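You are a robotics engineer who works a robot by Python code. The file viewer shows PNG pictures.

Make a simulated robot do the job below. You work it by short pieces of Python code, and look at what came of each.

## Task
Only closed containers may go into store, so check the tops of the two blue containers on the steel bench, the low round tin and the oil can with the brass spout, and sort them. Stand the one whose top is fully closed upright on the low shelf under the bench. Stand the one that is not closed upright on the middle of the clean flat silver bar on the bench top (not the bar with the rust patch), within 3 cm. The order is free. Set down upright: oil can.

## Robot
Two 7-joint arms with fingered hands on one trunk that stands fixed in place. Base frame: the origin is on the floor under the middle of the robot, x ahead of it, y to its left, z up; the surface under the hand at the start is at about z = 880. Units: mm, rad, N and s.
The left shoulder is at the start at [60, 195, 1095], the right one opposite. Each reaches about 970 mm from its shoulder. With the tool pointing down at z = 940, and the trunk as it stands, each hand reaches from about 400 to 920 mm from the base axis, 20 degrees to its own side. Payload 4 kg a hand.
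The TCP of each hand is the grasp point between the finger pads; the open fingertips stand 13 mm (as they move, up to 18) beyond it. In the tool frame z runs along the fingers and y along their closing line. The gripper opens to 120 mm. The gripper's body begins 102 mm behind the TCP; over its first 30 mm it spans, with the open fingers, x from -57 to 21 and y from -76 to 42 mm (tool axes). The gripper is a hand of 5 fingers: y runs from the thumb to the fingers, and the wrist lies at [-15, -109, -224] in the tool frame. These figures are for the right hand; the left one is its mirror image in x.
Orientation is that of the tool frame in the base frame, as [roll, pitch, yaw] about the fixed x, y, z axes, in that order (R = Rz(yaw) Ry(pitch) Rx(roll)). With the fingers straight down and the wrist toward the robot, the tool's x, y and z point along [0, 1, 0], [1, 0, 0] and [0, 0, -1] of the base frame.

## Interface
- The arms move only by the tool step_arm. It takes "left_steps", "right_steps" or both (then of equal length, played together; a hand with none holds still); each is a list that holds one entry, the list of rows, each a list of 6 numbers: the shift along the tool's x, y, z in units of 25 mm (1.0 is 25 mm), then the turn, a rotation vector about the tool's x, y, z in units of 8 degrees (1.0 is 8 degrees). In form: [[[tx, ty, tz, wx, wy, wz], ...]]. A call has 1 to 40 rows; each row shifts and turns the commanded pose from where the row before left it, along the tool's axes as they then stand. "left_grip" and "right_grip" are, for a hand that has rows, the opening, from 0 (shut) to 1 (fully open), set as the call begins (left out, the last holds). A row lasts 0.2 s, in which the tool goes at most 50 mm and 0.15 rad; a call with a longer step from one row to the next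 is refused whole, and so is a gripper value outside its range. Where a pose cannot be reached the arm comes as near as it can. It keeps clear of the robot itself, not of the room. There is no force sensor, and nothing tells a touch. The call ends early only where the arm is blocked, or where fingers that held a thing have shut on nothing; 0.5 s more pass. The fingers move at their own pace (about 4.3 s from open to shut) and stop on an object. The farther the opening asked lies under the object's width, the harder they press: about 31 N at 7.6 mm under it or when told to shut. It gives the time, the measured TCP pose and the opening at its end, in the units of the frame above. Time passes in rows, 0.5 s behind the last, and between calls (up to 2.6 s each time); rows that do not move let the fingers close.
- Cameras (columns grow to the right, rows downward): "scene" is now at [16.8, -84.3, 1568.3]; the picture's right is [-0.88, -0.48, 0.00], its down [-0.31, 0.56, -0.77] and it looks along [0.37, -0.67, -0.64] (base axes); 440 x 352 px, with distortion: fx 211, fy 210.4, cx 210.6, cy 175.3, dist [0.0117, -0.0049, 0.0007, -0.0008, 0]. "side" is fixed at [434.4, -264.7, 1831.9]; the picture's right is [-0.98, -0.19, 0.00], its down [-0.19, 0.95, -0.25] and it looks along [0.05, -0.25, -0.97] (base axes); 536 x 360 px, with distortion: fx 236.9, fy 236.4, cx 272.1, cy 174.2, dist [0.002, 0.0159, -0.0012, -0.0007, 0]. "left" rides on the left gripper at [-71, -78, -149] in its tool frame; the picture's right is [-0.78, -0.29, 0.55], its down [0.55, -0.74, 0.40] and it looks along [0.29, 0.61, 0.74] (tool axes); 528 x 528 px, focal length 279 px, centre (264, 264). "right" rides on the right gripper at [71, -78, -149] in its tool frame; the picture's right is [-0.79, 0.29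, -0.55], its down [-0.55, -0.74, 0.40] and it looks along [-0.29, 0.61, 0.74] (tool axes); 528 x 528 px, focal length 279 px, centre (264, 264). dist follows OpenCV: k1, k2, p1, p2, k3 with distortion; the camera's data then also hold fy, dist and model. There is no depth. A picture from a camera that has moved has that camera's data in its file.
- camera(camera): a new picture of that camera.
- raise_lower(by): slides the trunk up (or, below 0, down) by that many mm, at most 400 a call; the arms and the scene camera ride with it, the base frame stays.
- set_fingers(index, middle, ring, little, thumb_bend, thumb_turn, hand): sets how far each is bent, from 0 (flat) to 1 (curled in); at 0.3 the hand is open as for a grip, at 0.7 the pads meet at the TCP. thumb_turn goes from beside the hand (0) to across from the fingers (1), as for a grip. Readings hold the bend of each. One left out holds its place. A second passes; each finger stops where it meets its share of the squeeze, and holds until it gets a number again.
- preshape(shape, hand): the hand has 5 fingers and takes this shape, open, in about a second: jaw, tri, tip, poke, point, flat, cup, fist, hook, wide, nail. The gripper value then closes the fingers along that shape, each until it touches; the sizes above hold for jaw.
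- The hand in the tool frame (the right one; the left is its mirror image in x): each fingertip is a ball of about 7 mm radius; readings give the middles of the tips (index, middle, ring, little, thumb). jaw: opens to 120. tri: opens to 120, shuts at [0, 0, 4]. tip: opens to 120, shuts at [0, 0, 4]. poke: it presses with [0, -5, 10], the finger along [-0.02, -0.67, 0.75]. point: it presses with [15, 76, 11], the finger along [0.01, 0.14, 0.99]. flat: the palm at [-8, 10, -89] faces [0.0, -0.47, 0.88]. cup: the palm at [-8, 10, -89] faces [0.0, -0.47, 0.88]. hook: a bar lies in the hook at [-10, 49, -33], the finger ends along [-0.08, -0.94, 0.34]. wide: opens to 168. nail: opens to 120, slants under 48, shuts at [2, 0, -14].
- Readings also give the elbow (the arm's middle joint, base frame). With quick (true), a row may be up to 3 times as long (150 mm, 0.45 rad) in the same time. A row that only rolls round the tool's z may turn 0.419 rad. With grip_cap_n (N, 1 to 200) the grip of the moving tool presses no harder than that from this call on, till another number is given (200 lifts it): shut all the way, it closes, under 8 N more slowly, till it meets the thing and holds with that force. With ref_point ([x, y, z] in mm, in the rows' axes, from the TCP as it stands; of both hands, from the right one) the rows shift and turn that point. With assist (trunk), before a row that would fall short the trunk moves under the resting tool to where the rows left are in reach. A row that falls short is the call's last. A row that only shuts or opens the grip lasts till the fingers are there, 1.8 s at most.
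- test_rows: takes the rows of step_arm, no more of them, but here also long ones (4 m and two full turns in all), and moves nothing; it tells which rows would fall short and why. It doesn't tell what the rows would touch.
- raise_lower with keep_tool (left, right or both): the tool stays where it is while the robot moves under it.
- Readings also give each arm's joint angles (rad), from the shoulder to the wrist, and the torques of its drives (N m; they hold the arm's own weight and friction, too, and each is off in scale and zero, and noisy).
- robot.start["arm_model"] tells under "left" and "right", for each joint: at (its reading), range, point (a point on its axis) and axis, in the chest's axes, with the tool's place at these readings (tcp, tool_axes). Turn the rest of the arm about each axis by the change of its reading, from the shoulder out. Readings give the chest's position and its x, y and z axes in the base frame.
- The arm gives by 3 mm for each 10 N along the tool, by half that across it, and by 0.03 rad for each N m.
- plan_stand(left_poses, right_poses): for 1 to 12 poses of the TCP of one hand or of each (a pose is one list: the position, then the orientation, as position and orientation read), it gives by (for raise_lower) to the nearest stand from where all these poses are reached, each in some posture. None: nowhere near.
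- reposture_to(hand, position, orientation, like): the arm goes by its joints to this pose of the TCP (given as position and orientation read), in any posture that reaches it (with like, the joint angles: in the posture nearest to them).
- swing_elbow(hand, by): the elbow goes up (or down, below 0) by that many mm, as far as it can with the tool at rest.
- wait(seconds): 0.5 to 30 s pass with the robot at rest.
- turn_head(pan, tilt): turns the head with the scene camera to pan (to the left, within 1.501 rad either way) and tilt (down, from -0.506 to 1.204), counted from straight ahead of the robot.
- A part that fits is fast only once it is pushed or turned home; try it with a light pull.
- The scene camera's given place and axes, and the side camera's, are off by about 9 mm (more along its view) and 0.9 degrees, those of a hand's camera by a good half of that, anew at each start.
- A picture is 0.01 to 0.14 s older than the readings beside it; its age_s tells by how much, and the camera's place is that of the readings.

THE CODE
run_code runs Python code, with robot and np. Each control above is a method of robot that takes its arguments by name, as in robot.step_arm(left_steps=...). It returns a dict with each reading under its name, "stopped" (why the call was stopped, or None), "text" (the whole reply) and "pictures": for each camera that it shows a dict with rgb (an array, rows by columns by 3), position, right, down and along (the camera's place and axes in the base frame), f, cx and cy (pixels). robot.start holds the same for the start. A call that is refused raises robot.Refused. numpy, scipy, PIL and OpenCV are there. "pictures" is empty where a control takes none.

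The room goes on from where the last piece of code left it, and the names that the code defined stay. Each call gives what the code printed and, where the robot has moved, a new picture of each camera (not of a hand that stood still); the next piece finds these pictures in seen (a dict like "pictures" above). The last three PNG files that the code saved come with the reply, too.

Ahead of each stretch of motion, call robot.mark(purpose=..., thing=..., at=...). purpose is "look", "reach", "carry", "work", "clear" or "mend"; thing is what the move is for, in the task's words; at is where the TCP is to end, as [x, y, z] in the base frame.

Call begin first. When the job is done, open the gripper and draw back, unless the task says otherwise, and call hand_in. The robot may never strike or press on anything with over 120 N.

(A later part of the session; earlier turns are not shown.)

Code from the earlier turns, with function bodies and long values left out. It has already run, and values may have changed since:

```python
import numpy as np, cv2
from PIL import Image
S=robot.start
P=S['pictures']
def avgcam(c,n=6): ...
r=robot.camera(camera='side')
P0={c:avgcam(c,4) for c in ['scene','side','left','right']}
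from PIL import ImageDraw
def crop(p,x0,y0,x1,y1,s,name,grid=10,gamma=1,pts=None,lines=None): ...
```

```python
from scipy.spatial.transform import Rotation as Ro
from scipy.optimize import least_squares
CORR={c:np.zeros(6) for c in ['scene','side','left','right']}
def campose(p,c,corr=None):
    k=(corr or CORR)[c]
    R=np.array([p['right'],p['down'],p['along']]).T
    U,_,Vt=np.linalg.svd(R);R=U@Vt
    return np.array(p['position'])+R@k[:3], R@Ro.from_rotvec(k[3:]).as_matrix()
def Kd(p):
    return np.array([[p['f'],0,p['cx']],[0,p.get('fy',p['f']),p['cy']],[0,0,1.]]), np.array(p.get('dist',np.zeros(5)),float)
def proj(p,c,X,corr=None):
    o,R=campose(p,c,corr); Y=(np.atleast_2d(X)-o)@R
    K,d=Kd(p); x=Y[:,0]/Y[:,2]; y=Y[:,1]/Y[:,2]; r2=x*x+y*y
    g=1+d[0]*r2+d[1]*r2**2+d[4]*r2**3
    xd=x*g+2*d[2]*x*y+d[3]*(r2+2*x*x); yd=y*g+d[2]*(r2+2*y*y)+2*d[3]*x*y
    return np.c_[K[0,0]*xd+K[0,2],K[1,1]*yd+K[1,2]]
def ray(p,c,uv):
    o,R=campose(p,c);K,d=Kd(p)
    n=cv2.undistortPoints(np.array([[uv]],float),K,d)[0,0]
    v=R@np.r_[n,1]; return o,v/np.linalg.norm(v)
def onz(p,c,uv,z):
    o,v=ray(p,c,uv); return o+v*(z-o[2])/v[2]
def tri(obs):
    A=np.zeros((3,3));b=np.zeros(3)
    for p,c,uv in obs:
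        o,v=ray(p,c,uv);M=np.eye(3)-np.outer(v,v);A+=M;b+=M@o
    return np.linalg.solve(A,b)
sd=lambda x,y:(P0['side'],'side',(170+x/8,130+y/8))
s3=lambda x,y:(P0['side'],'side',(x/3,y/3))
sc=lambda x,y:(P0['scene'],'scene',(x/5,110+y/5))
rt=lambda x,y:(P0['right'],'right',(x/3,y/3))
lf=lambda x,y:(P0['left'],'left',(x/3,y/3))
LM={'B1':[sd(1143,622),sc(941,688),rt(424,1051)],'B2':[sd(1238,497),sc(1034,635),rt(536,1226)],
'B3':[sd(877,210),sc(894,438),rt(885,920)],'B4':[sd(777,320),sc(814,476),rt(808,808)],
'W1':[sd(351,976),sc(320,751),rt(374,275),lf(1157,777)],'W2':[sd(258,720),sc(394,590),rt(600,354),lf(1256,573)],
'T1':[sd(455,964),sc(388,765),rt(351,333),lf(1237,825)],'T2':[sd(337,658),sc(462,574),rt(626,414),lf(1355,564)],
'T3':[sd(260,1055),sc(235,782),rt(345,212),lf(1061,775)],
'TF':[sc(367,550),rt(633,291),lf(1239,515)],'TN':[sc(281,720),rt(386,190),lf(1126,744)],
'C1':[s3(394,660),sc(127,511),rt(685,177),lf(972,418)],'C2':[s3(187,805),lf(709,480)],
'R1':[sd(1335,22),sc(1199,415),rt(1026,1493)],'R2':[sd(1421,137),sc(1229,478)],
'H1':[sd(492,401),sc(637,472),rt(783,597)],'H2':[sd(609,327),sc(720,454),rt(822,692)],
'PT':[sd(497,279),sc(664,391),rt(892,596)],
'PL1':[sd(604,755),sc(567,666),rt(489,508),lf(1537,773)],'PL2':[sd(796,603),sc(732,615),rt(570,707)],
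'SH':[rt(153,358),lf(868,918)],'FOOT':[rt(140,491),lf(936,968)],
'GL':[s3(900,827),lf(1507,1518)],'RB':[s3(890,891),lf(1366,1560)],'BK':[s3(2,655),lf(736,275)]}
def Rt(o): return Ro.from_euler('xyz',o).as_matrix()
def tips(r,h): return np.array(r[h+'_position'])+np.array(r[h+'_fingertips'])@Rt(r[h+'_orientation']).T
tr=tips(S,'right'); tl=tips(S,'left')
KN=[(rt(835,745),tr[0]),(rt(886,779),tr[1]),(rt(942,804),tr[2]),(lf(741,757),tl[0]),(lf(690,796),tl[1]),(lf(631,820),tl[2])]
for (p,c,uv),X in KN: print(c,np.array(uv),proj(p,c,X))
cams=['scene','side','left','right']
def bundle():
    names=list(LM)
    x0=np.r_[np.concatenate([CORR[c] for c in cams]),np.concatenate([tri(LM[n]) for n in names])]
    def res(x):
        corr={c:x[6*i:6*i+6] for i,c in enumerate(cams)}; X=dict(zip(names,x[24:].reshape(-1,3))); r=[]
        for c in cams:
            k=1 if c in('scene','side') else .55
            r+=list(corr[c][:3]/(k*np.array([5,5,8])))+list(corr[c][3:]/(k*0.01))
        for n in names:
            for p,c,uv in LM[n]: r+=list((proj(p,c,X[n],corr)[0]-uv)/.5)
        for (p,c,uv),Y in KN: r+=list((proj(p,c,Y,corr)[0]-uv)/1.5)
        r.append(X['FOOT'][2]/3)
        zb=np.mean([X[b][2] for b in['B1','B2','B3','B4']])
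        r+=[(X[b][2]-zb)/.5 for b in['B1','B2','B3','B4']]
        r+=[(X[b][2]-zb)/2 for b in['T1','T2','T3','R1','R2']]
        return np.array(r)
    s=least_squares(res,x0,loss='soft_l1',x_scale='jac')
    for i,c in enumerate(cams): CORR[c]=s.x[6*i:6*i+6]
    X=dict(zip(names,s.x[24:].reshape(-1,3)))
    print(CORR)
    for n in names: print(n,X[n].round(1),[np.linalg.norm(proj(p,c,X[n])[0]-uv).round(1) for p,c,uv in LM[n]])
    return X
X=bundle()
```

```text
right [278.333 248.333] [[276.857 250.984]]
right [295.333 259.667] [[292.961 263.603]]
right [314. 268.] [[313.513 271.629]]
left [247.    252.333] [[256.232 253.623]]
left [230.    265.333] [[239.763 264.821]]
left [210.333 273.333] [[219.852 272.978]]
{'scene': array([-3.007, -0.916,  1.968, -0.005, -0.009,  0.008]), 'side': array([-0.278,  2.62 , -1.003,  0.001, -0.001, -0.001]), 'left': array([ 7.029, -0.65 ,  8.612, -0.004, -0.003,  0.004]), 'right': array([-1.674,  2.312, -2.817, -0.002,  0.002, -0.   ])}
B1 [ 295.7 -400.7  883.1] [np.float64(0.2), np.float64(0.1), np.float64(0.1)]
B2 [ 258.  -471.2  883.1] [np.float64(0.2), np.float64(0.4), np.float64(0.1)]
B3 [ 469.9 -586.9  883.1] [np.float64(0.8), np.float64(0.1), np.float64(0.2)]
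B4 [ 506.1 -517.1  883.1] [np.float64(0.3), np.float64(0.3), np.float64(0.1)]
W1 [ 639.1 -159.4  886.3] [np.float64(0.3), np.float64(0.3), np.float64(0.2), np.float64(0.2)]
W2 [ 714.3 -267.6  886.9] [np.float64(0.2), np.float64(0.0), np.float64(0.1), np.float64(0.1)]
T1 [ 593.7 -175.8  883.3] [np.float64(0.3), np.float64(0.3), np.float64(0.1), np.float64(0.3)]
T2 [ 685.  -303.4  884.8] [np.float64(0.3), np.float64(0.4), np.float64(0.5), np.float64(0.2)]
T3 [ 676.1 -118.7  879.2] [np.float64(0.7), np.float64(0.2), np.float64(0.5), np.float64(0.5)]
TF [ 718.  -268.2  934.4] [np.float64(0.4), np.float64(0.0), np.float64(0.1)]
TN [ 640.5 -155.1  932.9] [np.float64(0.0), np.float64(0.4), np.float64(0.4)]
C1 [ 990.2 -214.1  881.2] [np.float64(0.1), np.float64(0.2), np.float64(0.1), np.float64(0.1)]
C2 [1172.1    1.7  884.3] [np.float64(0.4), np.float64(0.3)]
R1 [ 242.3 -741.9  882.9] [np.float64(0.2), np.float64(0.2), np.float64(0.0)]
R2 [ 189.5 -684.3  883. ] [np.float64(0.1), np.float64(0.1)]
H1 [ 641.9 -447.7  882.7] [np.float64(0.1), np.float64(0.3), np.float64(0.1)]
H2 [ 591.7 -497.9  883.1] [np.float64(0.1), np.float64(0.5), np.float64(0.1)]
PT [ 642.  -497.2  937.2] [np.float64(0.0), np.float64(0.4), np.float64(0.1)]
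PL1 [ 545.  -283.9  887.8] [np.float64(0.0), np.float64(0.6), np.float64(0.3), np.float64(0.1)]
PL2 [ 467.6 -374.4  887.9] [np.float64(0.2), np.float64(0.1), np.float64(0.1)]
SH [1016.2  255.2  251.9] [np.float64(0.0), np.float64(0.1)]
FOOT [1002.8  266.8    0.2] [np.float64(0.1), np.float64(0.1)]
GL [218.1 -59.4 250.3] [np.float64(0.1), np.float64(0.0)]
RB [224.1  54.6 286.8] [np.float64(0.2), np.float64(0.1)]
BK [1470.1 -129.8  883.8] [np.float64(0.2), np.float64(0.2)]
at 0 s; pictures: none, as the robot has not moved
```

```python
BAR=np.mean([X[b] for b in['B1','B2','B3','B4']],0); print(BAR)
E=[onz(*o,880) for o in [sd(398,1120),sd(800,833),sd(1130,612),s3(1608,147),s3(1440,255),s3(282,1080)]]
print(np.array(E))
E2=[onz(*o,880) for o in [rt(182,40),rt(316,520),rt(585,1584),sc(0,925),sc(700,742),sc(1490,538),lf(720,808),lf(1584,972)]]
print(np.array(E2))
A=np.array(E+E2)[:,:2]; c0=A.mean(0); u=np.linalg.svd(A-c0)[2][0]; u*=np.sign(u[0]); v=np.array([u[1],-u[0]])
print(u,v,np.degrees(np.arctan2(u[1],u[0])),(A@v))
BU=np.r_[u,0];BV=np.r_[v,0];BZ=np.array([0,0,1.])
toB=lambda x:np.array([np.dot(x,BU),np.dot(x,BV),x[2]])
frB=lambda a,b,c:a*BU+b*BV+c*BZ
for n in['SH','FOOT','BK','GL','RB','PT']: print(n,toB(X[n]))
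print('bar',toB(BAR))
for n,o in dict(sh1=sc(190,1210),sh2=sc(1030,940),sh3=sc(1320,850),sh4=lf(1584,1110),sh5=rt(430,1584),brush_tip=sc(598,830),brush_e=sc(818,932),brush_b=sc(697,905),red1=sc(985,850),red2=sc(1143,797),ham=sc(1312,757),ham2=sc(1380,703),tray1=sc(372,972),tray2=sc(70,975),tray3=sc(410,885),x=sc(1445,655),y=sc(1500,740)).items(): print(n,toB(onz(*o,251)))
hl=tri([sc(1003,767),rt(368,1187),sd(1175,622)]);hr=tri([sc(1164,718),rt(445,1495)]);print('handle',toB(hl),toB(hr))
print('handle base',toB(tri([sc(988,722),rt(452,1141)])),toB(tri([sc(1152,680),rt(532,1447)])))
def onv(p,c,uv,vv):
    o,d=ray(p,c,uv); return o+d*(vv-o@BV)/(d@BV)
for vv in (500,520):
    print('drawer',[toB(onv(*o,vv)).round() for o in [sc(756,815),sc(735,815),sc(1368,645),sc(1500,615)]])
print('base',[ (onz(*s3(*q),250).round(),toB(onz(*s3(*q),250)).round()) for q in [(848,885),(855,800),(900,742),(972,720),(1050,738),(1110,790),(935,1035)]])
sa=lambda x,y:(P0['side'],'side',(195+x/8,50+y/8))
sb=lambda x,y:(P0['scene'],'scene',(130+x/14,110+y/14))
rb=lambda x,y:(P0['right'],'right',(370+x/8,320+y/8))
for n,o in dict(tip=[sa(113,237),sb(240,260)],cap=[sa(378,268),sb(596,440)],bolt=[sa(338,570),sb(350,695)],boltb=[sa(360,645),sb(384,868)],tin=[sa(723,297),rb(455,372)]).items():
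    x=tri(o);print(n,x,toB(x),[np.linalg.norm(proj(p,c,x)[0]-uv).round(1) for p,c,uv in o])
```

```text
[ 382.428 -493.993  883.08 ]
[[  603.281  -101.43    880.   ]
 [  443.908  -266.307   880.   ]
 [  302.683  -403.989   880.   ]
 [ -600.017 -1328.645   880.   ]
 [ -361.212 -1097.546   880.   ]
 [  947.304   251.835   880.   ]]
[[ 702.963   -5.185  880.   ]
 [ 481.254 -232.243  880.   ]
 [ 167.128 -541.36   880.   ]
 [ 711.994    2.     880.   ]
 [ 420.743 -288.756  880.   ]
 [ -19.267 -727.262  880.   ]
 [ 814.248  106.094  880.   ]
 [ 470.568 -242.816  880.   ]]
[0.701 0.714] [ 0.714 -0.701] 45.52397537481185 [501.53  503.325 499.016 502.725 511.212 499.504 505.227 506.107 498.536 506.637 502.524 495.78  506.671 505.891]
SH [894.016 546.332 251.916]
FOOT [892.973 528.625   0.192]
BK [ 937.329 1139.882  883.792]
GL [110.396 197.271 250.254]
RB [195.949 121.605 286.794]
PT [ 94.979 806.444 937.227]
bar [-84.553 618.976 883.08 ]
sh1 [705.764 543.306 251.   ]
sh2 [-140.439  536.946  251.   ]
sh3 [-503.612  531.543  251.   ]
sh4 [ 93.538 543.389 251.   ]
sh5 [-463.844  537.818  251.   ]
brush_tip [337.16 812.95 251.  ]
brush_e [ 90.568 616.025 251.   ]
brush_b [222.925 686.951 251.   ]
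red1 [-114.923  649.244  251.   ]
red2 [-321.151  654.62   251.   ]
ham [-549.005  640.518  251.   ]
ham2 [-672.081  682.844  251.   ]
tray1 [575.007 721.288 251.   ]
tray2 [900.513 817.542 251.   ]
tray3 [549.429 810.654 251.   ]
x [-796.519  721.78   251.   ]
y [-794.933  590.614  251.   ]
handle [-118.115  481.458  765.464] [-251.918  481.34   771.117]
handle base [-114.84   521.477  767.203] [-257.911  521.955  761.076]
drawer [array([ 72., 500., 767.]), array([ 86., 500., 775.]), array([-449.,  500.,  759.]), array([-585.,  500.,  746.])]
drawer [array([ 78., 520., 729.]), array([ 92., 520., 738.]), array([-468.,  520.,  721.]), array([-610.,  520.,  707.])]
base [(array([304.,  69., 250.]), array([262., 169., 250.])), (array([319., -93., 250.]), array([157., 293., 250.])), (array([ 246., -226.,  250.]), array([ 11., 334., 250.])), (array([ 102., -300.,  250.]), array([-143.,  283.,  250.])), (array([ -66., -296.,  250.]), array([-258.,  160.,  250.])), (array([-201., -216.,  250.]), array([-295.,    8.,  250.])), (array([ 91., 295., 250.]), array([ 274., -141.,  250.]))]
tip [ 774.287 -771.995 1063.832] [  -8.378 1093.356 1063.832] [np.float64(0.3), np.float64(0.2)]
cap [ 671.379 -831.152  986.838] [-122.688 1061.372  986.838] [np.float64(0.1), np.float64(0.0)]
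bolt [ 654.441 -666.99   978.248] [-17.418 934.273 978.248] [np.float64(0.3), np.float64(0.2)]
boltb [ 651.089 -660.898  907.283] [-15.419 927.613 907.283] [np.float64(0.4), np.float64(0.3)]
tin [ 498.737 -892.254  925.911] [-287.242  980.993  925.911] [np.float64(0.4), np.float64(1.0)]
at 0 s; pictures: none, as the robot has not moved
```

```python
th=np.linspace(0,2*np.pi,361)
def circ(x,y,z,r): return np.c_[x+r*np.cos(th),y+r*np.sin(th),np.full_like(th,z)]
def dcirc(o,x,y,z,r):
    p,c,uv=o; q=proj(p,c,circ(x,y,z,r)).astype(np.float32)
    return cv2.pointPolygonTest(q*100,(float(uv[0]*100),float(uv[1]*100)),True)/100
rim=[sa(643,300),sa(806,297),sa(722,229),sa(725,366),sa(665,250),sa(782,250),sa(783,345),sa(665,345),rb(347,280),rb(362,370),rb(410,480),rb(460,535),rb(505,558),rb(555,520),rb(566,440),rb(540,350),rb(490,255),rb(440,205)]
bot=[sa(722,411),sa(680,399),sa(765,399),rb(187,370),rb(210,460),rb(255,530),rb(300,567)]
f=lambda x:[dcirc(o,x[0],x[1],x[2],x[3]) for o in rim]+[dcirc(o,x[0],x[1],880,x[3]) for o in bot]
s=least_squares(f,[498,-892,926,42],diff_step=1e-3);print('tin',s.x,s.fun.round(1));TIN=s.x
cb=[sa(400,443),sa(360,432),sa(440,432),sb(630,724),sb(575,713),sb(690,705)]
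cs=[sa(316,320),sa(466,320),sa(392,380),sb(510,535),sb(610,578),sb(712,530)]
f=lambda x:[dcirc(o,x[0],x[1],x[2],x[3]) for o in cs]+[dcirc(o,x[0],x[1],880,x[3]) for o in cb]
s=least_squares(f,[671,-831,950,36],diff_step=1e-3);print('can',s.x,s.fun.round(1));CAN=s.x
C=[circ(*TIN),circ(TIN[0],TIN[1],880,TIN[3]),circ(*CAN),circ(CAN[0],CAN[1],880,CAN[3])]+[circ(CAN[0],CAN[1],z,3) for z in (980,1000,1020)]
crop(P0['side'],195,50,325,150,8,'a.png',lines=[proj(P0['side'],'side',c) for c in C])
crop(P0['right'],370,320,470,420,8,'b.png',lines=[proj(P0['right'],'right',c) for c in C])
crop(P0['scene'],130,110,210,190,14,'c.png',lines=[proj(P0['scene'],'scene',c) for c in C])
```

```text
tin [ 498.546 -892.868  927.227   43.623] [-0.5  0.   0.7 -0.3  0.2  0.6 -0.1 -0.6  0.1  0.1 -0.1  0.1 -0.   0.1 -0.6 -0.   0.   0.1  0.1  0.1  0.1  0.8 -0.  -0.1 -0.4]
can [ 671.191 -834.217  946.289   39.543] [ 0.1 -0.4 -0.5 -0.1  0.4  0.2  0.  -0.1  0.1  0.1  0.4  0.4]
at 0 s; pictures: a.png, b.png, c.png
```

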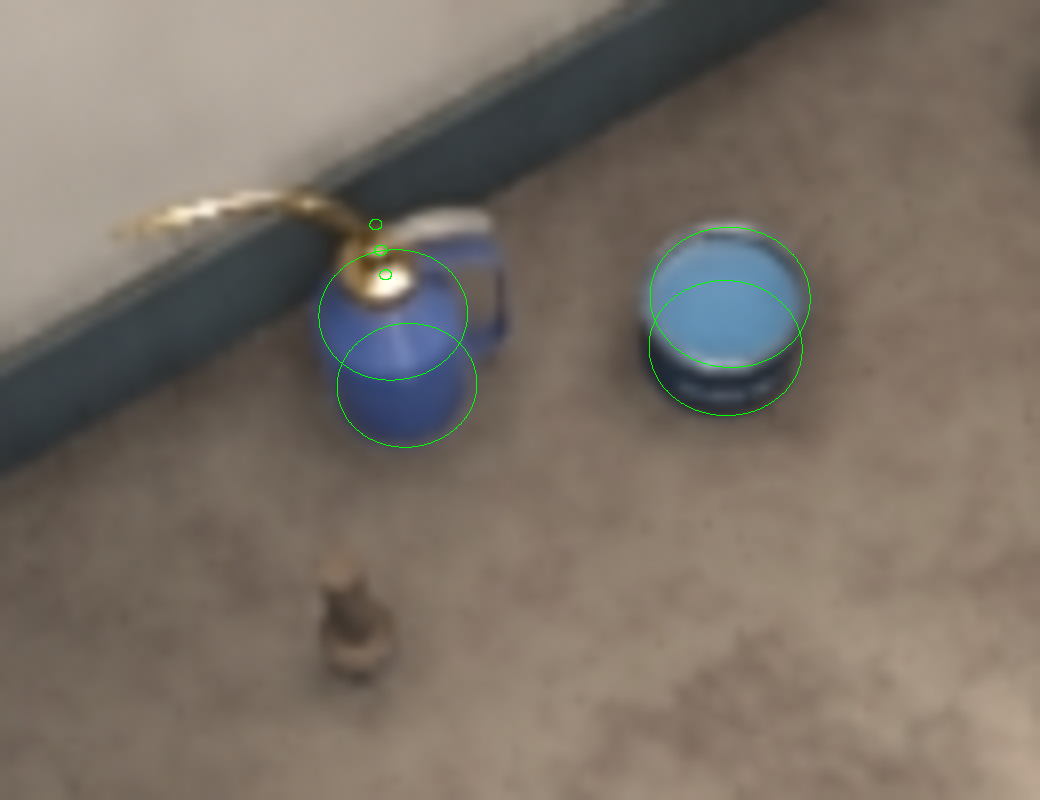

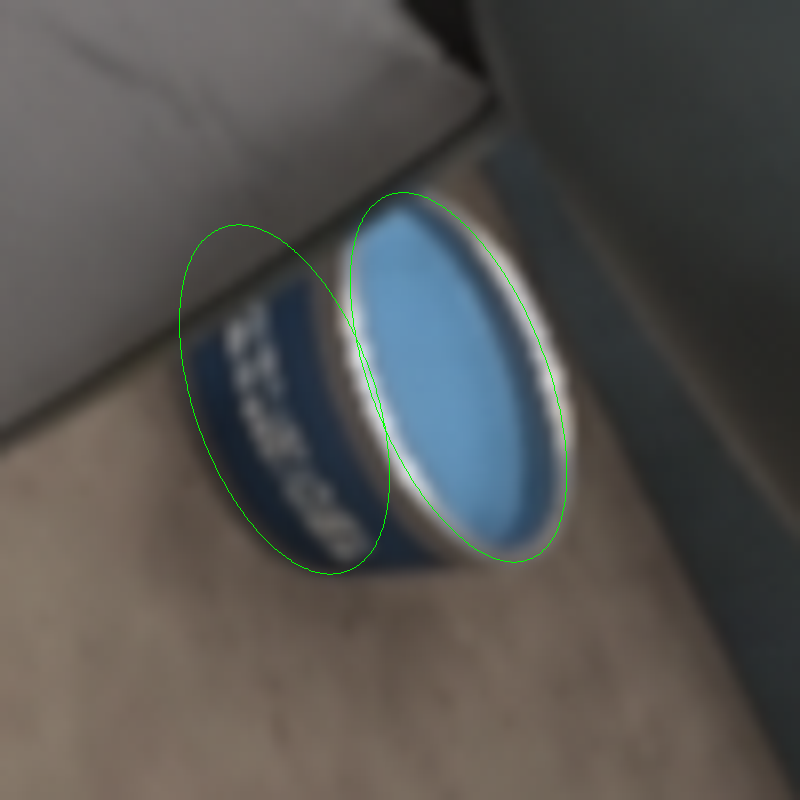

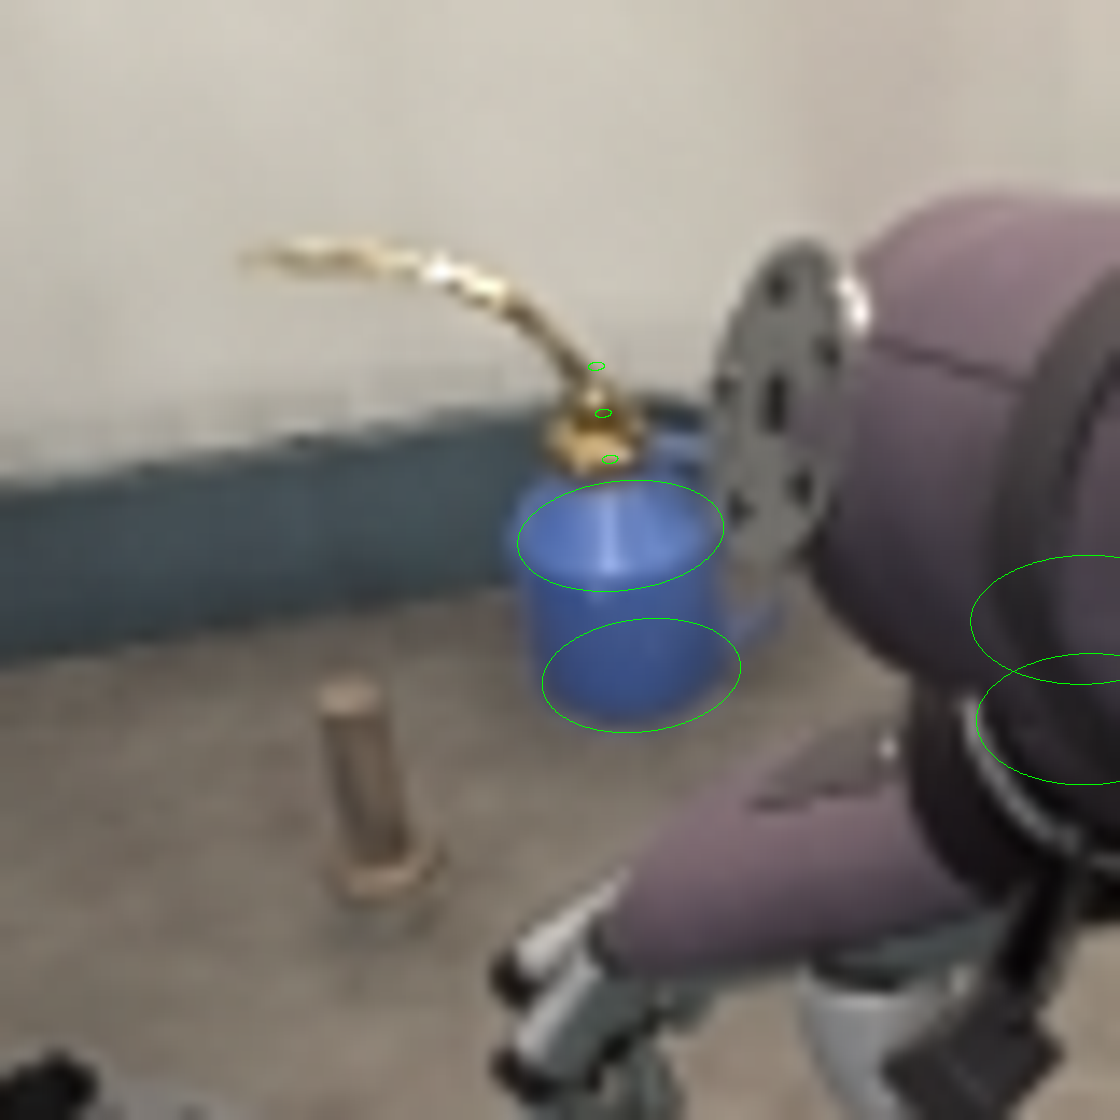

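```python
def crop(p,x0,y0,x1,y1,s,name,gamma=1,pts=None,lines=None):
    a=p['rgb']
    if gamma!=1: a=(255*(a/255.)**gamma).astype(np.uint8)
    im=Image.fromarray(a).crop((x0,y0,x1,y1)).resize((int((x1-x0)*s),int((y1-y0)*s)),Image.BICUBIC)
    d=ImageDraw.Draw(im)
    if pts is not None:
        for u,v in pts:
            X=(u-x0)*s;Y=(v-y0)*s; d.ellipse((X-3,Y-3,X+3,Y+3),fill=(255,0,0))
    if lines is not None:
        for L in lines: d.line([((u-x0)*s,(v-y0)*s) for u,v in L],fill=(0,255,0),width=1)
    im.save(name)
pR=np.array(S['right_position']);RR=Rt(S['right_orientation'])
def onx(uv,x):
    o,d=ray(*rt(*uv)); o=RR.T@(o-pR); d=RR.T@d; return o+d*(x-o[0])/d[0]
for n,uv,x in [('mcp',(1120,610),13),('pip',(950,650),10),('dip',(880,700),8),('tip',(835,745),6),('tb',(1260,870),3),('tm',(920,1140),1),('ti',(750,1255),0),('tt',(665,1335),0)]: print(n,onx(uv,x))
for n,o in dict(mcp=[rt(1120,610),sd(1200,430),sc(875,340)],pip=[rt(950,650),sd(1080,440),sc(840,385)],tb=[rt(1260,870),sc(965,340)],tm=[rt(920,1140),sc(1000,425)],ti=[rt(750,1255),sc(1025,470)]).items(): print(n,RR.T@(tri(o)-pR))
AM=S['arm_model']
def fk(q,h='right'):
    m=AM[h];R=np.eye(3);t=np.zeros(3);pts=[];ax=[]
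    for i in range(7):
        p=np.array(m['point'][i]);a=np.array(m['axis'][i]);a=a/np.linalg.norm(a)
        pts.append(R@p+t);ax.append(R@a)
        Ri=Ro.from_rotvec(a*(q[i]-m['at'][i])).as_matrix()
        t=R@(p-Ri@p)+t;R=R@Ri
    return R@np.array(m['tcp'])+t,R@np.array(m['tool_axes']).T,np.array(pts),np.array(ax)
q0=np.array(S['right_joint angles'])
for e in (0.035,0.1,0.2,0.3,0.5,0.8,2.56):
    q=q0.copy();q[3]=e;pts=fk(q)[2];print(e,np.linalg.norm(pts[5]-pts[1]))
def Rside(psi,phi,rho=0):
    psi,phi,rho=np.radians([psi,phi,rho])
    z=np.array([np.cos(psi)*np.cos(phi),np.sin(psi)*np.cos(phi),-np.sin(phi)]);y=np.array([np.sin(psi),-np.cos(psi),0]);x=np.cross(y,z)
    return np.c_[x,y,z]@Ro.from_rotvec([0,0,rho]).as_matrix()
def rows_from(poses):
    out=[]
    for (p,R),(p2,R2) in zip(poses[:-1],poses[1:]):
        out.append([float(a) for a in np.r_[R.T@(p2-p)/25,Ro.from_matrix(R.T@R2).as_rotvec()/np.radians(8)]])
    return out
def lin(a,b,step=35,ang=.11,n=None):
    rv=Ro.from_matrix(a[1].T@b[1]).as_rotvec()
    n=n or max(1,int(np.ceil(max(np.linalg.norm(b[0]-a[0])/step,np.linalg.norm(rv)/ang))))
    return [(a[0]+(b[0]-a[0])*t,a[1]@Ro.from_rotvec(rv*t).as_matrix()) for t in np.arange(1,n+1)/n]
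cur=(pR,RR)
g=(np.array([498,-893,905.]),Rside(-10,62))
ps=[cur]+lin(cur,(g[0]+[0,0,80],g[1]));ps+=lin(ps[-1],g)
r=robot.test_rows(right_steps=[rows_from(ps)]);print(r)
```

```text
mcp [ 13.     28.452 -93.418]
pip [ 10.     61.707 -44.979]
dip [  8.     67.717 -16.194]
tip [ 6.    66.561  4.85 ]
tb [   3.    -19.06 -106.14]
tm [  1.    -42.765 -56.249]
ti [  0.    -57.136 -19.348]
tt [  0.    -69.569   0.045]
mcp [  9.5    35.567 -88.621]
pip [  7.536  71.044 -36.527]
tb [   7.77   -24.357 -109.516]
tm [ -8.261 -35.675 -40.131]
ti [  1.65  -56.696 -20.187]
0.035 710.0329372756594
0.1 711.4798834522844
0.2 712.2504515282383
0.3 711.2553796463063
0.5 703.9830284167376
0.8 680.0424171896915
2.56 275.7660259278579
{'stopped': None, 'text': 'every row is in reach\nright fingertips at the last pose, as now bent (base frame): [[493.0, -959.0, 905.0], [479.0, -957.0, 897.0], [461.0, -955.0, 893.0], [440.0, -952.0, 902.0], [510.0, -826.0, 905.0]]', 'every row is in reach': '', 'right fingertips at the last pose, as now bent (base frame)': [[493.0, -959.0, 905.0], [479.0, -957.0, 897.0], [461.0, -955.0, 893.0], [440.0, -952.0, 902.0], [510.0, -826.0, 905.0]], 'pictures': {}}
at 0 s; pictures: scene, side
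```

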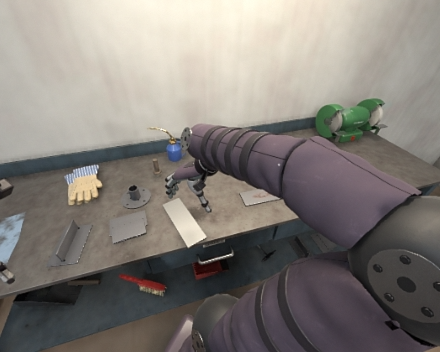

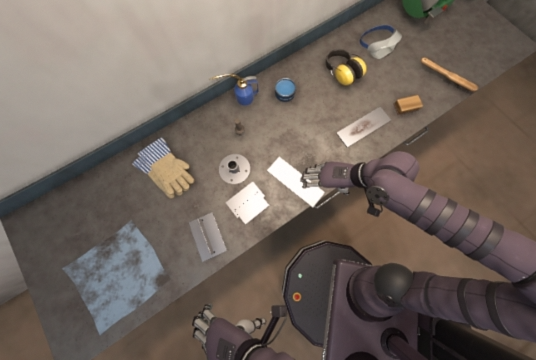

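```python
def interp(a,b,t):
    rv=Ro.from_matrix(a[1].T@b[1]).as_rotvec()
    return (a[0]+(b[0]-a[0])*t,a[1]@Ro.from_rotvec(rv*t).as_matrix())
def pdist(a,b,k): return max(np.linalg.norm(b[0]-a[0]),k*np.linalg.norm(Ro.from_matrix(a[1].T@b[1]).as_rotvec()))
def path(wps,v=38,w=.12,acc=9,dec=6,blend=50):
    k=v/w; D=[wps[0]]; last=wps[0]
    for i in range(1,len(wps)):
        if i<len(wps)-1:
            l1=pdist(wps[i-1],wps[i],k);l2=pdist(wps[i],wps[i+1],k);b=blend[i-1] if np.ndim(blend) else blend
            a=interp(wps[i],wps[i-1],min(.5,b/l1));c=interp(wps[i],wps[i+1],min(.5,b/l2))
            D+=[interp(last,a,t) for t in np.linspace(0,1,15)[1:]]
            D+=[interp(interp(a,wps[i],t),interp(wps[i],c,t),t) for t in np.linspace(0,1,15)[1:]];last=c
        else: D+=[interp(last,wps[i],t) for t in np.linspace(0,1,15)[1:]]
    s=np.r_[0,np.cumsum([pdist(a,b,k)+1e-9 for a,b in zip(D[:-1],D[1:])])];L=s[-1]
    n=1
    while True:
        st=np.minimum(np.minimum(acc*(np.arange(n)+.6),dec*(np.arange(n)[::-1]+.5)),v)
        if st.sum()>=L:break
        n+=1
    out=[wps[0]]
    for x in np.cumsum(st)*L/st.sum():
        j=min(np.searchsorted(s,x),len(s)-1);out.append(interp(D[j-1],D[j],min(1,(x-s[j-1])/(s[j]-s[j-1]))))
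    return out
ST=S
def now(): return (np.array(ST['right_position']),Rt(ST['right_orientation']))
def show(r):
    for k in ['stopped','time','right_position','right_orientation','right_opening','right_bend','right_fingertips','right_joint angles','right_joint torques','right_elbow','chest position']: print(k,r.get(k))
    print('elbowB',toB(np.array(r['right_elbow'])))
def go(wps,grip=None,extra={},**kw):
    global ST
    rows=rows_from(path([now()]+wps,**kw));print(len(rows),'rows')
    t=robot.test_rows(right_steps=[rows])
    if 'every row is in reach' not in t['text']: print('NOT MOVED',t['text']);return
    a=dict(right_steps=[rows],**extra)
    if grip is not None:a['right_grip']=grip
    ST=robot.step_arm(**a);show(ST)
    p,R=now();print('err',p-wps[-1][0],np.degrees(Ro.from_matrix(R@wps[-1][1].T).as_rotvec()))
    return ST
V=lambda *a:np.array(a,float)
def test(wps,start=None):
    r=robot.test_rows(right_steps=[rows_from([start or now()]+wps)]);print(r['text'])
RNG=np.array(AM['right']['range'])
def ik(q,p,R,chest):
    q=q.copy()
    for i in range(30):
        t,Rr,pts,ax=fk(q);e=np.r_[(p-chest-t)/300,Ro.from_matrix(R@Rr.T).as_rotvec()]
        if np.linalg.norm(e)<1e-4:break
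        J=np.r_[np.cross(ax,t-pts).T/300,ax.T];q+=J.T@np.linalg.solve(J@J.T+1e-4*np.eye(6),e);q=np.clip(q,RNG[:,0],RNG[:,1])
    return q,np.linalg.norm(e)
def sim(wps,q=None,start=None,chest=None):
    q=np.array(ST['right_joint angles']) if q is None else q;a=start or now();chest=np.array(ST['chest position']) if chest is None else chest
    for b in wps:
        for p,R in lin(a,b,20,.06): q,e=ik(q,p,R,chest)
        pts=fk(q)[2]+chest;print(b[0].round(),q.round(2),round(e,3),'elbB',toB(pts[3]).round(),'wrB',toB(pts[5]).round());a=b
    return q
Rtin=Rside(5,66);Rbar=Rside(65,66);Rcan=Rside(8,22)
W=[(V(480,-880,1000),Rtin),(V(502,-893,908),Rtin),(V(502,-893,970),Rtin),(V(382,-494,970),Rbar),(V(382,-494,911),Rbar),(V(382,-494,1010),Rbar),(V(450,-700,1010),Rside(10,45)),(V(540,-820,960),Rside(0,22)),(V(668,-835,925),Rcan)]
test(W);q=sim(W)
```

```text
every row is in reach
right fingertips at the last pose, as now bent (base frame): [[684.0, -899.0, 930.0], [678.0, -900.0, 914.0], [667.0, -903.0, 900.0], [645.0, -907.0, 893.0], [660.0, -767.0, 925.0]]
[ 480. -880. 1000.] [ 0.68  0.73 -0.55  0.86  0.29  0.56  0.49] 0.0 elbB [-144.  491. 1260.] wrB [-301.  809. 1198.]
[ 502. -893.  908.] [ 0.76  0.93 -0.49  0.74  0.31  0.49  0.51] 0.0 elbB [-146.  517. 1193.] wrB [-294.  833. 1106.]
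[ 502. -893.  970.] [ 0.73  0.86 -0.52  0.7   0.28  0.59  0.53] 0.0 elbB [-146.  510. 1217.] wrB [-294.  833. 1168.]
[ 382. -494.  970.] [ 0.97 -0.01  0.07  2.04  0.83  0.58 -1.06] 0.0 elbB [-187.  298. 1417.] wrB [-220.  551. 1168.]
[ 382. -494.  911.] [ 1.01  0.13  0.05  2.04  1.02  0.54 -1.32] 0.0 elbB [-197.  340. 1395.] wrB [-220.  551. 1109.]
[ 382. -494. 1010.] [ 0.95 -0.09  0.08  2.02  0.73  0.63 -0.9 ] 0.0 elbB [-182.  271. 1426.] wrB [-220.  551. 1208.]
[ 450. -700. 1010.] [ 1.03  0.19 -0.01  1.7   1.32  0.25 -0.67] 0.0 elbB [-203.  357. 1383.] wrB [-258.  625. 1158.]
[ 540. -820.  960.] [ 1.18  0.66  0.05  1.27  2.12  0.48 -1.18] 0.0 elbB [-245.  459. 1256.] wrB [-279.  732. 1030.]
[ 668. -835.  925.] [ 0.93  1.06 -0.08  0.55  1.43  0.37 -0.36] 0.0 elbB [-174.  524. 1134.] wrB [-231.  846.  995.]
at 0 s; pictures: scene, side
```

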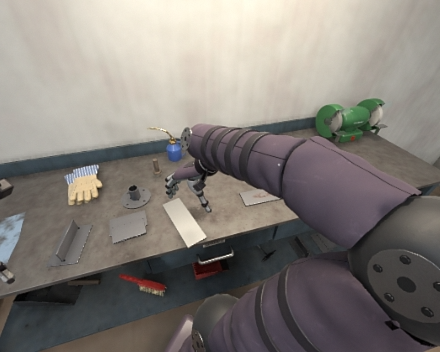

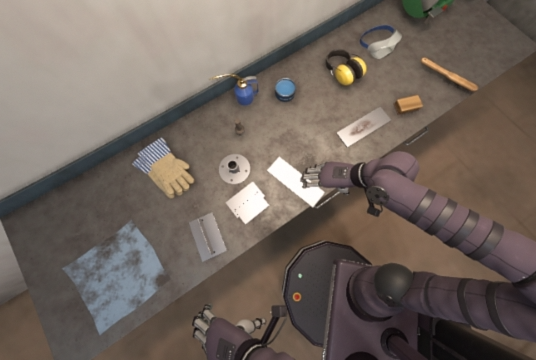

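```python
robot.mark(purpose='reach',thing='low round tin',at=[502,-893,908])
go([(V(440,-800,1050),Rside(22,70)),(V(485,-892,975),Rtin)],blend=80)
P1={c:avgcam(c,3) for c in ['scene','side','right']}
C=[circ(*TIN),circ(TIN[0],TIN[1],880,TIN[3]),circ(*CAN),circ(CAN[0],CAN[1],880,CAN[3])]
crop(P1['right'],0,0,528,528,3,'a.png',lines=[proj(P1['right'],'right',c) for c in C])
```

```text
19 rows
stopped None
time 5.1
right_position [484.3, -889.7, 976.0]
right_orientation [3.141, -0.416, 0.087]
right_opening 119.9
right_bend [0.3, 0.3, 0.3, 0.3, 0.3, 0.97]
right_fingertips [[6.4, 66.8, 4.5], [-11.2, 67.1, 5.6], [-28.2, 67.8, -0.3], [-42.7, 68.9, -18.2], [-0.5, -67.1, 2.0]]
right_joint angles [0.735, 0.784, -0.487, 0.805, 0.258, 0.557, 0.508]
right_joint torques [-4.54, -20.14, -1.81, -8.63, -0.94, -1.48, -0.03]
right_elbow [250.1, -455.9, 1238.0]
chest position [2.7, -2.3, 1094.0]
elbowB [-150.082  497.866 1238.   ]
err [-0.7  2.3  1. ] [-0.045  0.162 -0.029]
at 5 s; pictures: scene, right, side, a.png
```

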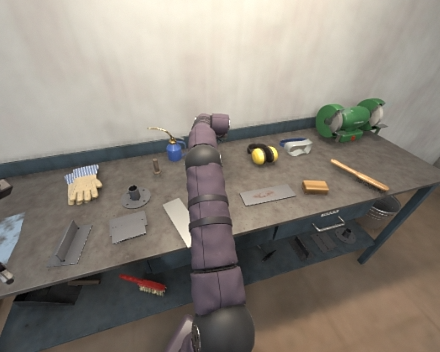

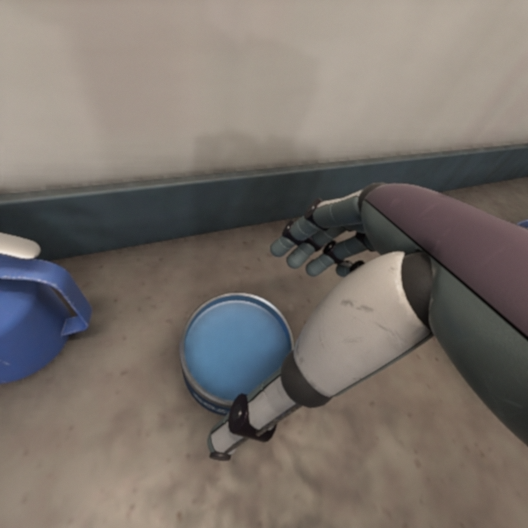

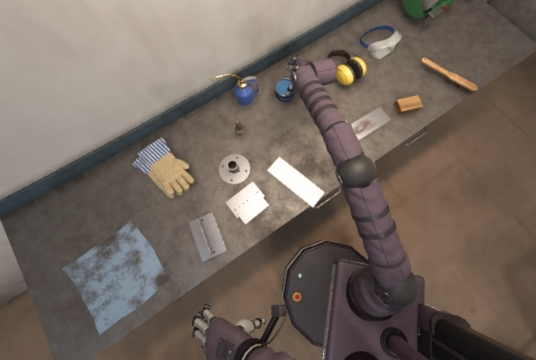

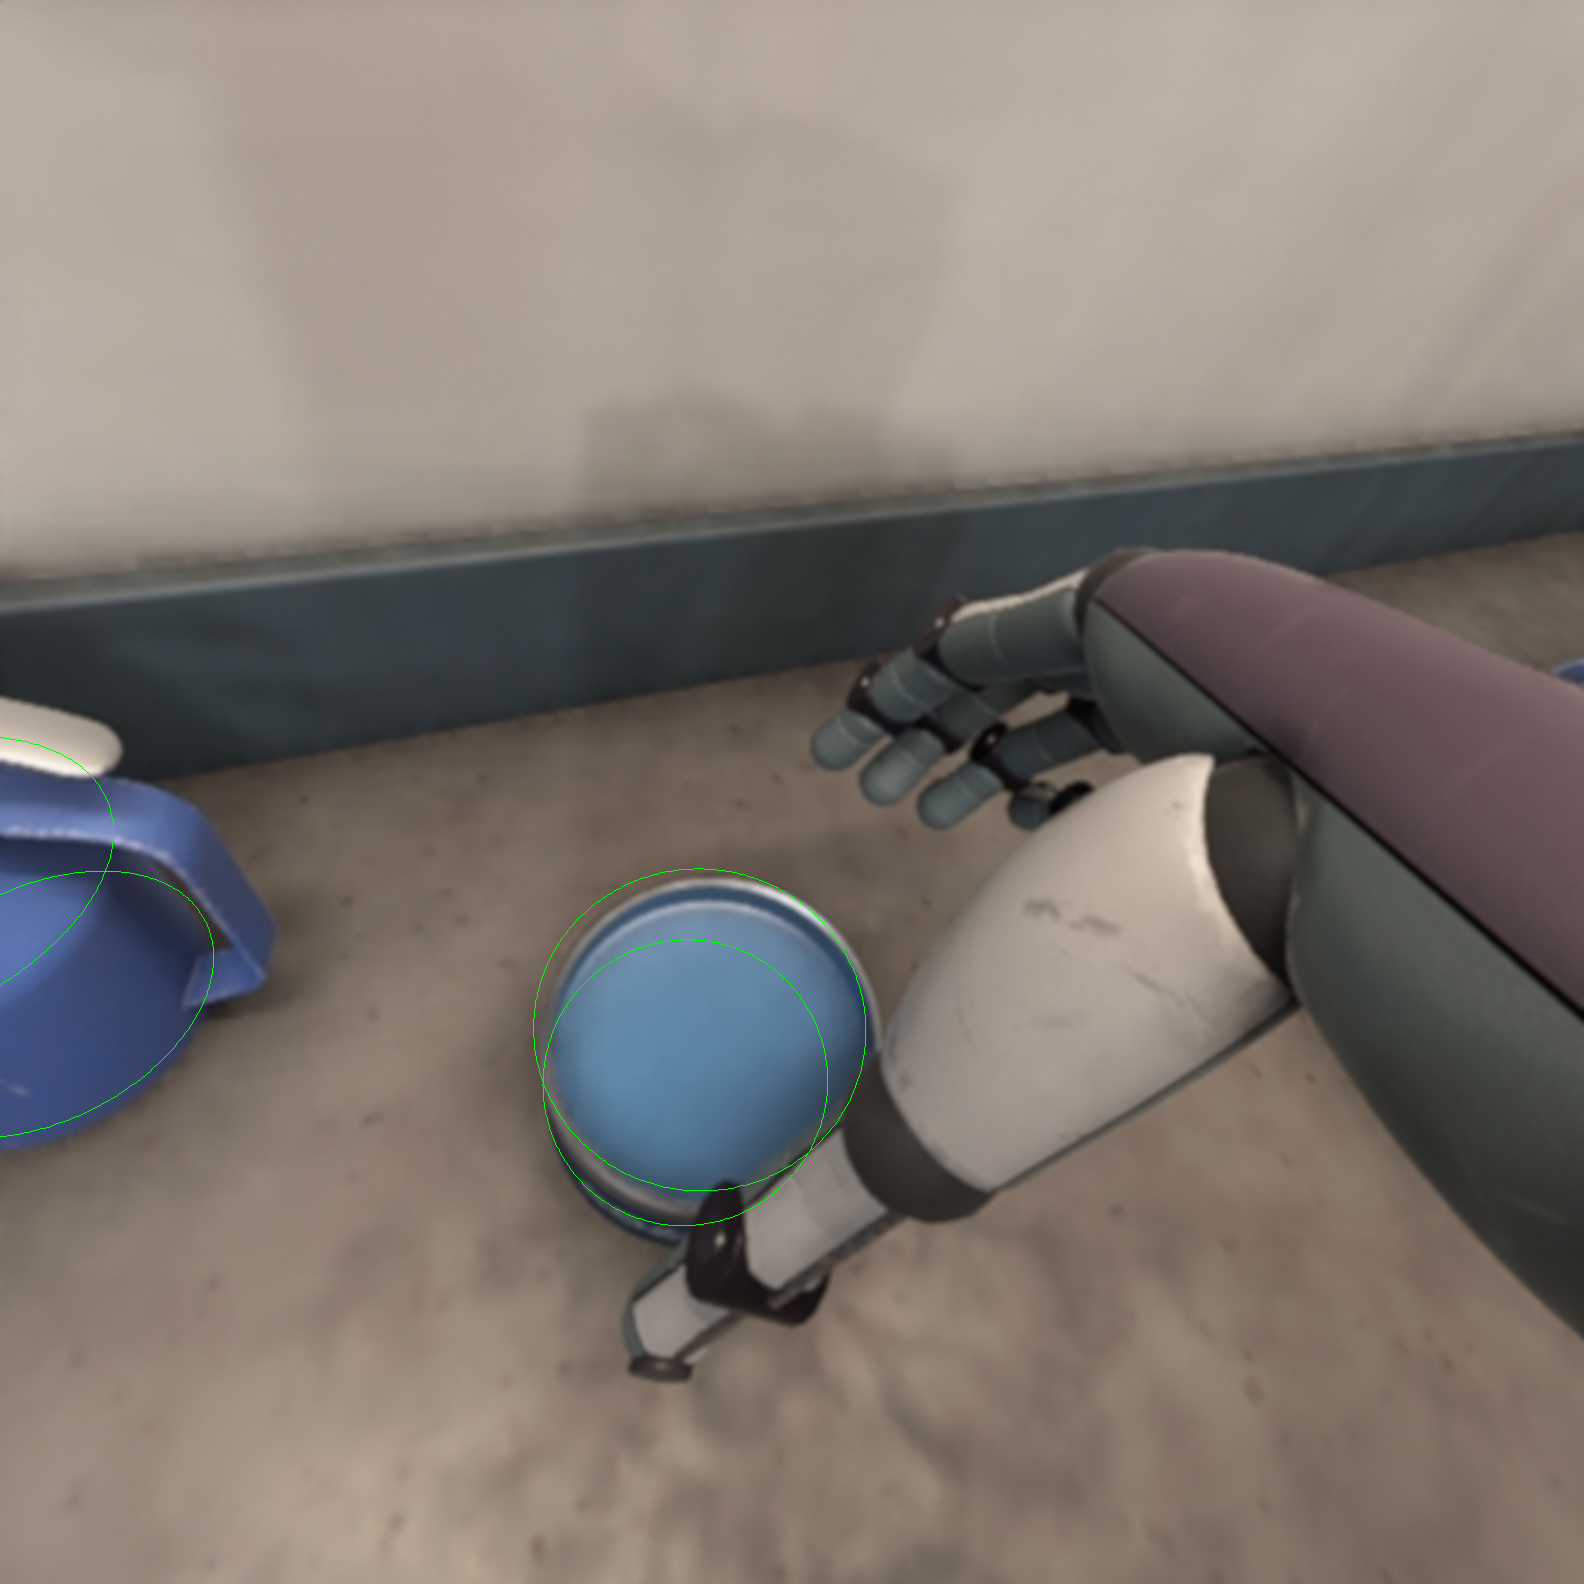

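```python
r1=lambda x,y:(P1['right'],'right',(x/3,y/3))
rim1=[r1(541,1045),r1(565,960),r1(620,903),r1(700,878),r1(780,888),r1(840,935),r1(880,1025),r1(565,1135),r1(615,1192),r1(690,1219)]
for z in (922,927,932):
    f=lambda x:[dcirc(o,x[0],x[1],z,x[2]) for o in rim1]
    s=least_squares(f,[498,-892,42],diff_step=1e-3);print('tin',z,s.x,s.fun.round(1))
cb1=[r1(0,1148),r1(70,1135),r1(130,1102),r1(180,1052),r1(203,1015)]
f=lambda x:[dcirc(o,x[0],x[1],x[2],x[3]) for o in cs]+[dcirc(o,x[0],x[1],880,x[3]) for o in cb+cb1]
s=least_squares(f,[671,-831,950,36],diff_step=1e-3);print('can',s.x,s.fun.round(1))
for n,o in dict(htop=[r1(185,835),sa(497,250)],hbot=[r1(268,955),sa(505,325)],lev=[r1(115,750),sa(490,222)]).items():
    x=tri(o);d=x[:2]-s.x[:2];print(n,x,np.hypot(*d),np.degrees(np.arctan2(d[1],d[0])),[np.linalg.norm(proj(p,c,x)[0]-uv).round(1) for p,c,uv in o])
print([toB(onz(*r1(*q),880)) for q in [(160,782),(800,668),(1584,532)]])
crop(P1['scene'],140,140,440,352,5,'a.png',gamma=.6)
```

```text
tin 922 [ 493.721 -892.221   46.335] [ 0.6  0.5 -0.1 -0.2 -1.4  0.   1.3  0.3 -0.8 -0.3]
tin 927 [ 493.465 -890.301   45.276] [ 0.6  0.5 -0.1 -0.2 -1.4  0.   1.3  0.3 -0.8 -0.3]
tin 932 [ 493.21  -888.38    44.218] [ 0.6  0.5 -0.1 -0.2 -1.4  0.   1.3  0.3 -0.8 -0.3]
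can [ 667.906 -831.674  950.043   38.941] [-0.5  0.  -0.5 -0.3  0.2  0.2  0.5 -0.1  0.8  0.5  0.6  0.8  0.6 -0.8 -0.5  0.3  0.2]
htop [ 617.018 -865.041  966.04 ] 60.85156639324736 -146.74685962124985 [np.float64(3.7), np.float64(0.6)]
hbot [ 616.271 -863.27   905.175] 60.5344796464693 -148.53749110438253 [np.float64(1.3), np.float64(0.3)]
lev [ 619.52  -863.885  992.624] 58.1267755379826 -146.34730407376935 [np.float64(0.8), np.float64(0.1)]
[array([-152.276, 1132.589,  880.   ]), array([-391.575, 1131.624,  880.   ]), array([-1012.289,  1125.785,   880.   ])]
at 5 s; pictures: a.png
```

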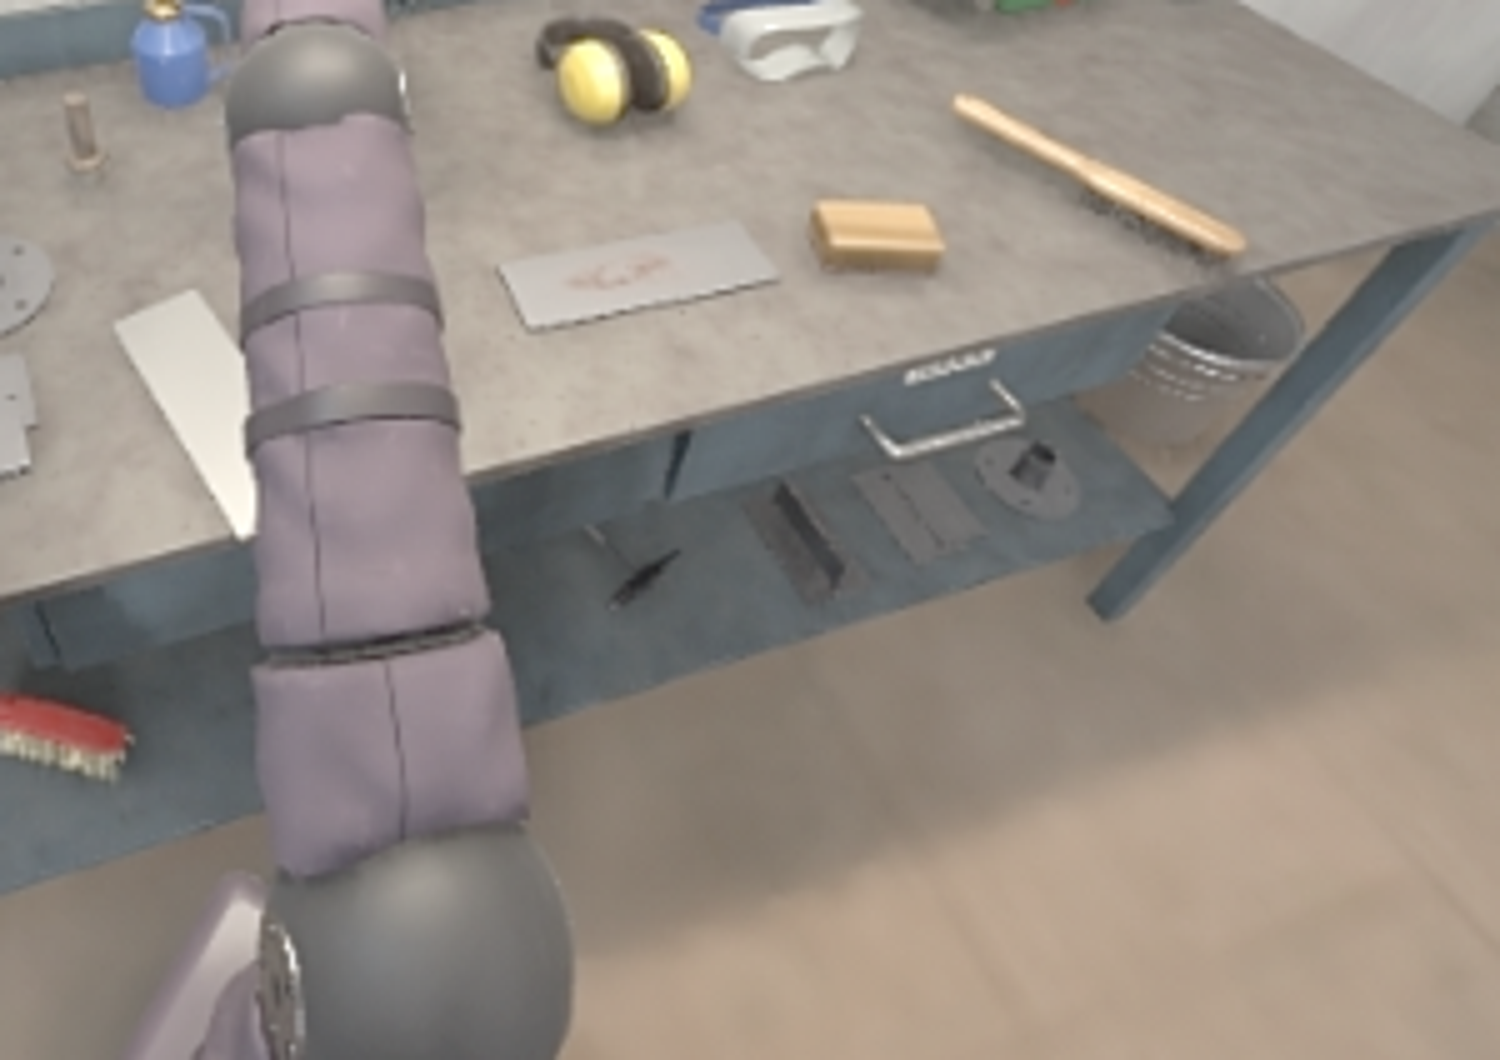

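```python
go([(V(497,-890,945),Rtin),(V(498,-890,910),Rtin)],v=25,blend=20)
def grip(g,n=1,**kw):
    global ST
    ST=robot.step_arm(right_steps=[[[0.]*6]*n],right_grip=g,**kw);show(ST);return ST
if ST['stopped'] is None: grip(0.0,grip_cap_n=25)
```

```text
7 rows
stopped None
time 6.9
right_position [498.4, -890.5, 909.8]
right_orientation [3.141, -0.416, 0.089]
right_opening 119.9
right_bend [0.3, 0.3, 0.3, 0.3, 0.3, 0.97]
right_fingertips [[6.4, 66.8, 4.5], [-11.2, 67.1, 5.6], [-28.2, 67.8, -0.3], [-42.7, 68.9, -18.2], [-0.5, -67.1, 2.0]]
right_joint angles [0.761, 0.892, -0.464, 0.782, 0.269, 0.469, 0.518]
right_joint torques [-4.25, -20.05, -1.33, -8.69, -0.94, -1.56, 0.0]
right_elbow [264.3, -466.3, 1204.6]
chest position [2.8, -2.4, 1094.0]
elbowB [-147.554  515.284 1204.6  ]
err [ 0.4 -0.5 -0.2] [-0.045  0.162  0.086]
stopped None
time 12.2
right_position [498.6, -890.2, 909.6]
right_orientation [3.141, -0.416, 0.087]
right_opening 1.6
right_bend [0.73, 0.73, 0.72, 0.72, 0.6, 1.0]
right_fingertips [[4.7, -5.6, 1.8], [-9.2, -7.2, 1.5], [-26.8, 0.2, -0.3], [-43.3, 1.5, -15.1], [0.5, -19.4, 3.1]]
right_joint angles [0.759, 0.892, -0.466, 0.782, 0.269, 0.468, 0.518]
right_joint torques [-3.92, -21.07, -1.66, -8.6, -0.98, -1.61, -0.08]
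right_elbow [263.6, -463.0, 1203.2]
chest position [2.8, -2.4, 1094.0]
elbowB [-145.69   512.473 1203.2  ]
at 12 s; pictures: scene, right, side
```

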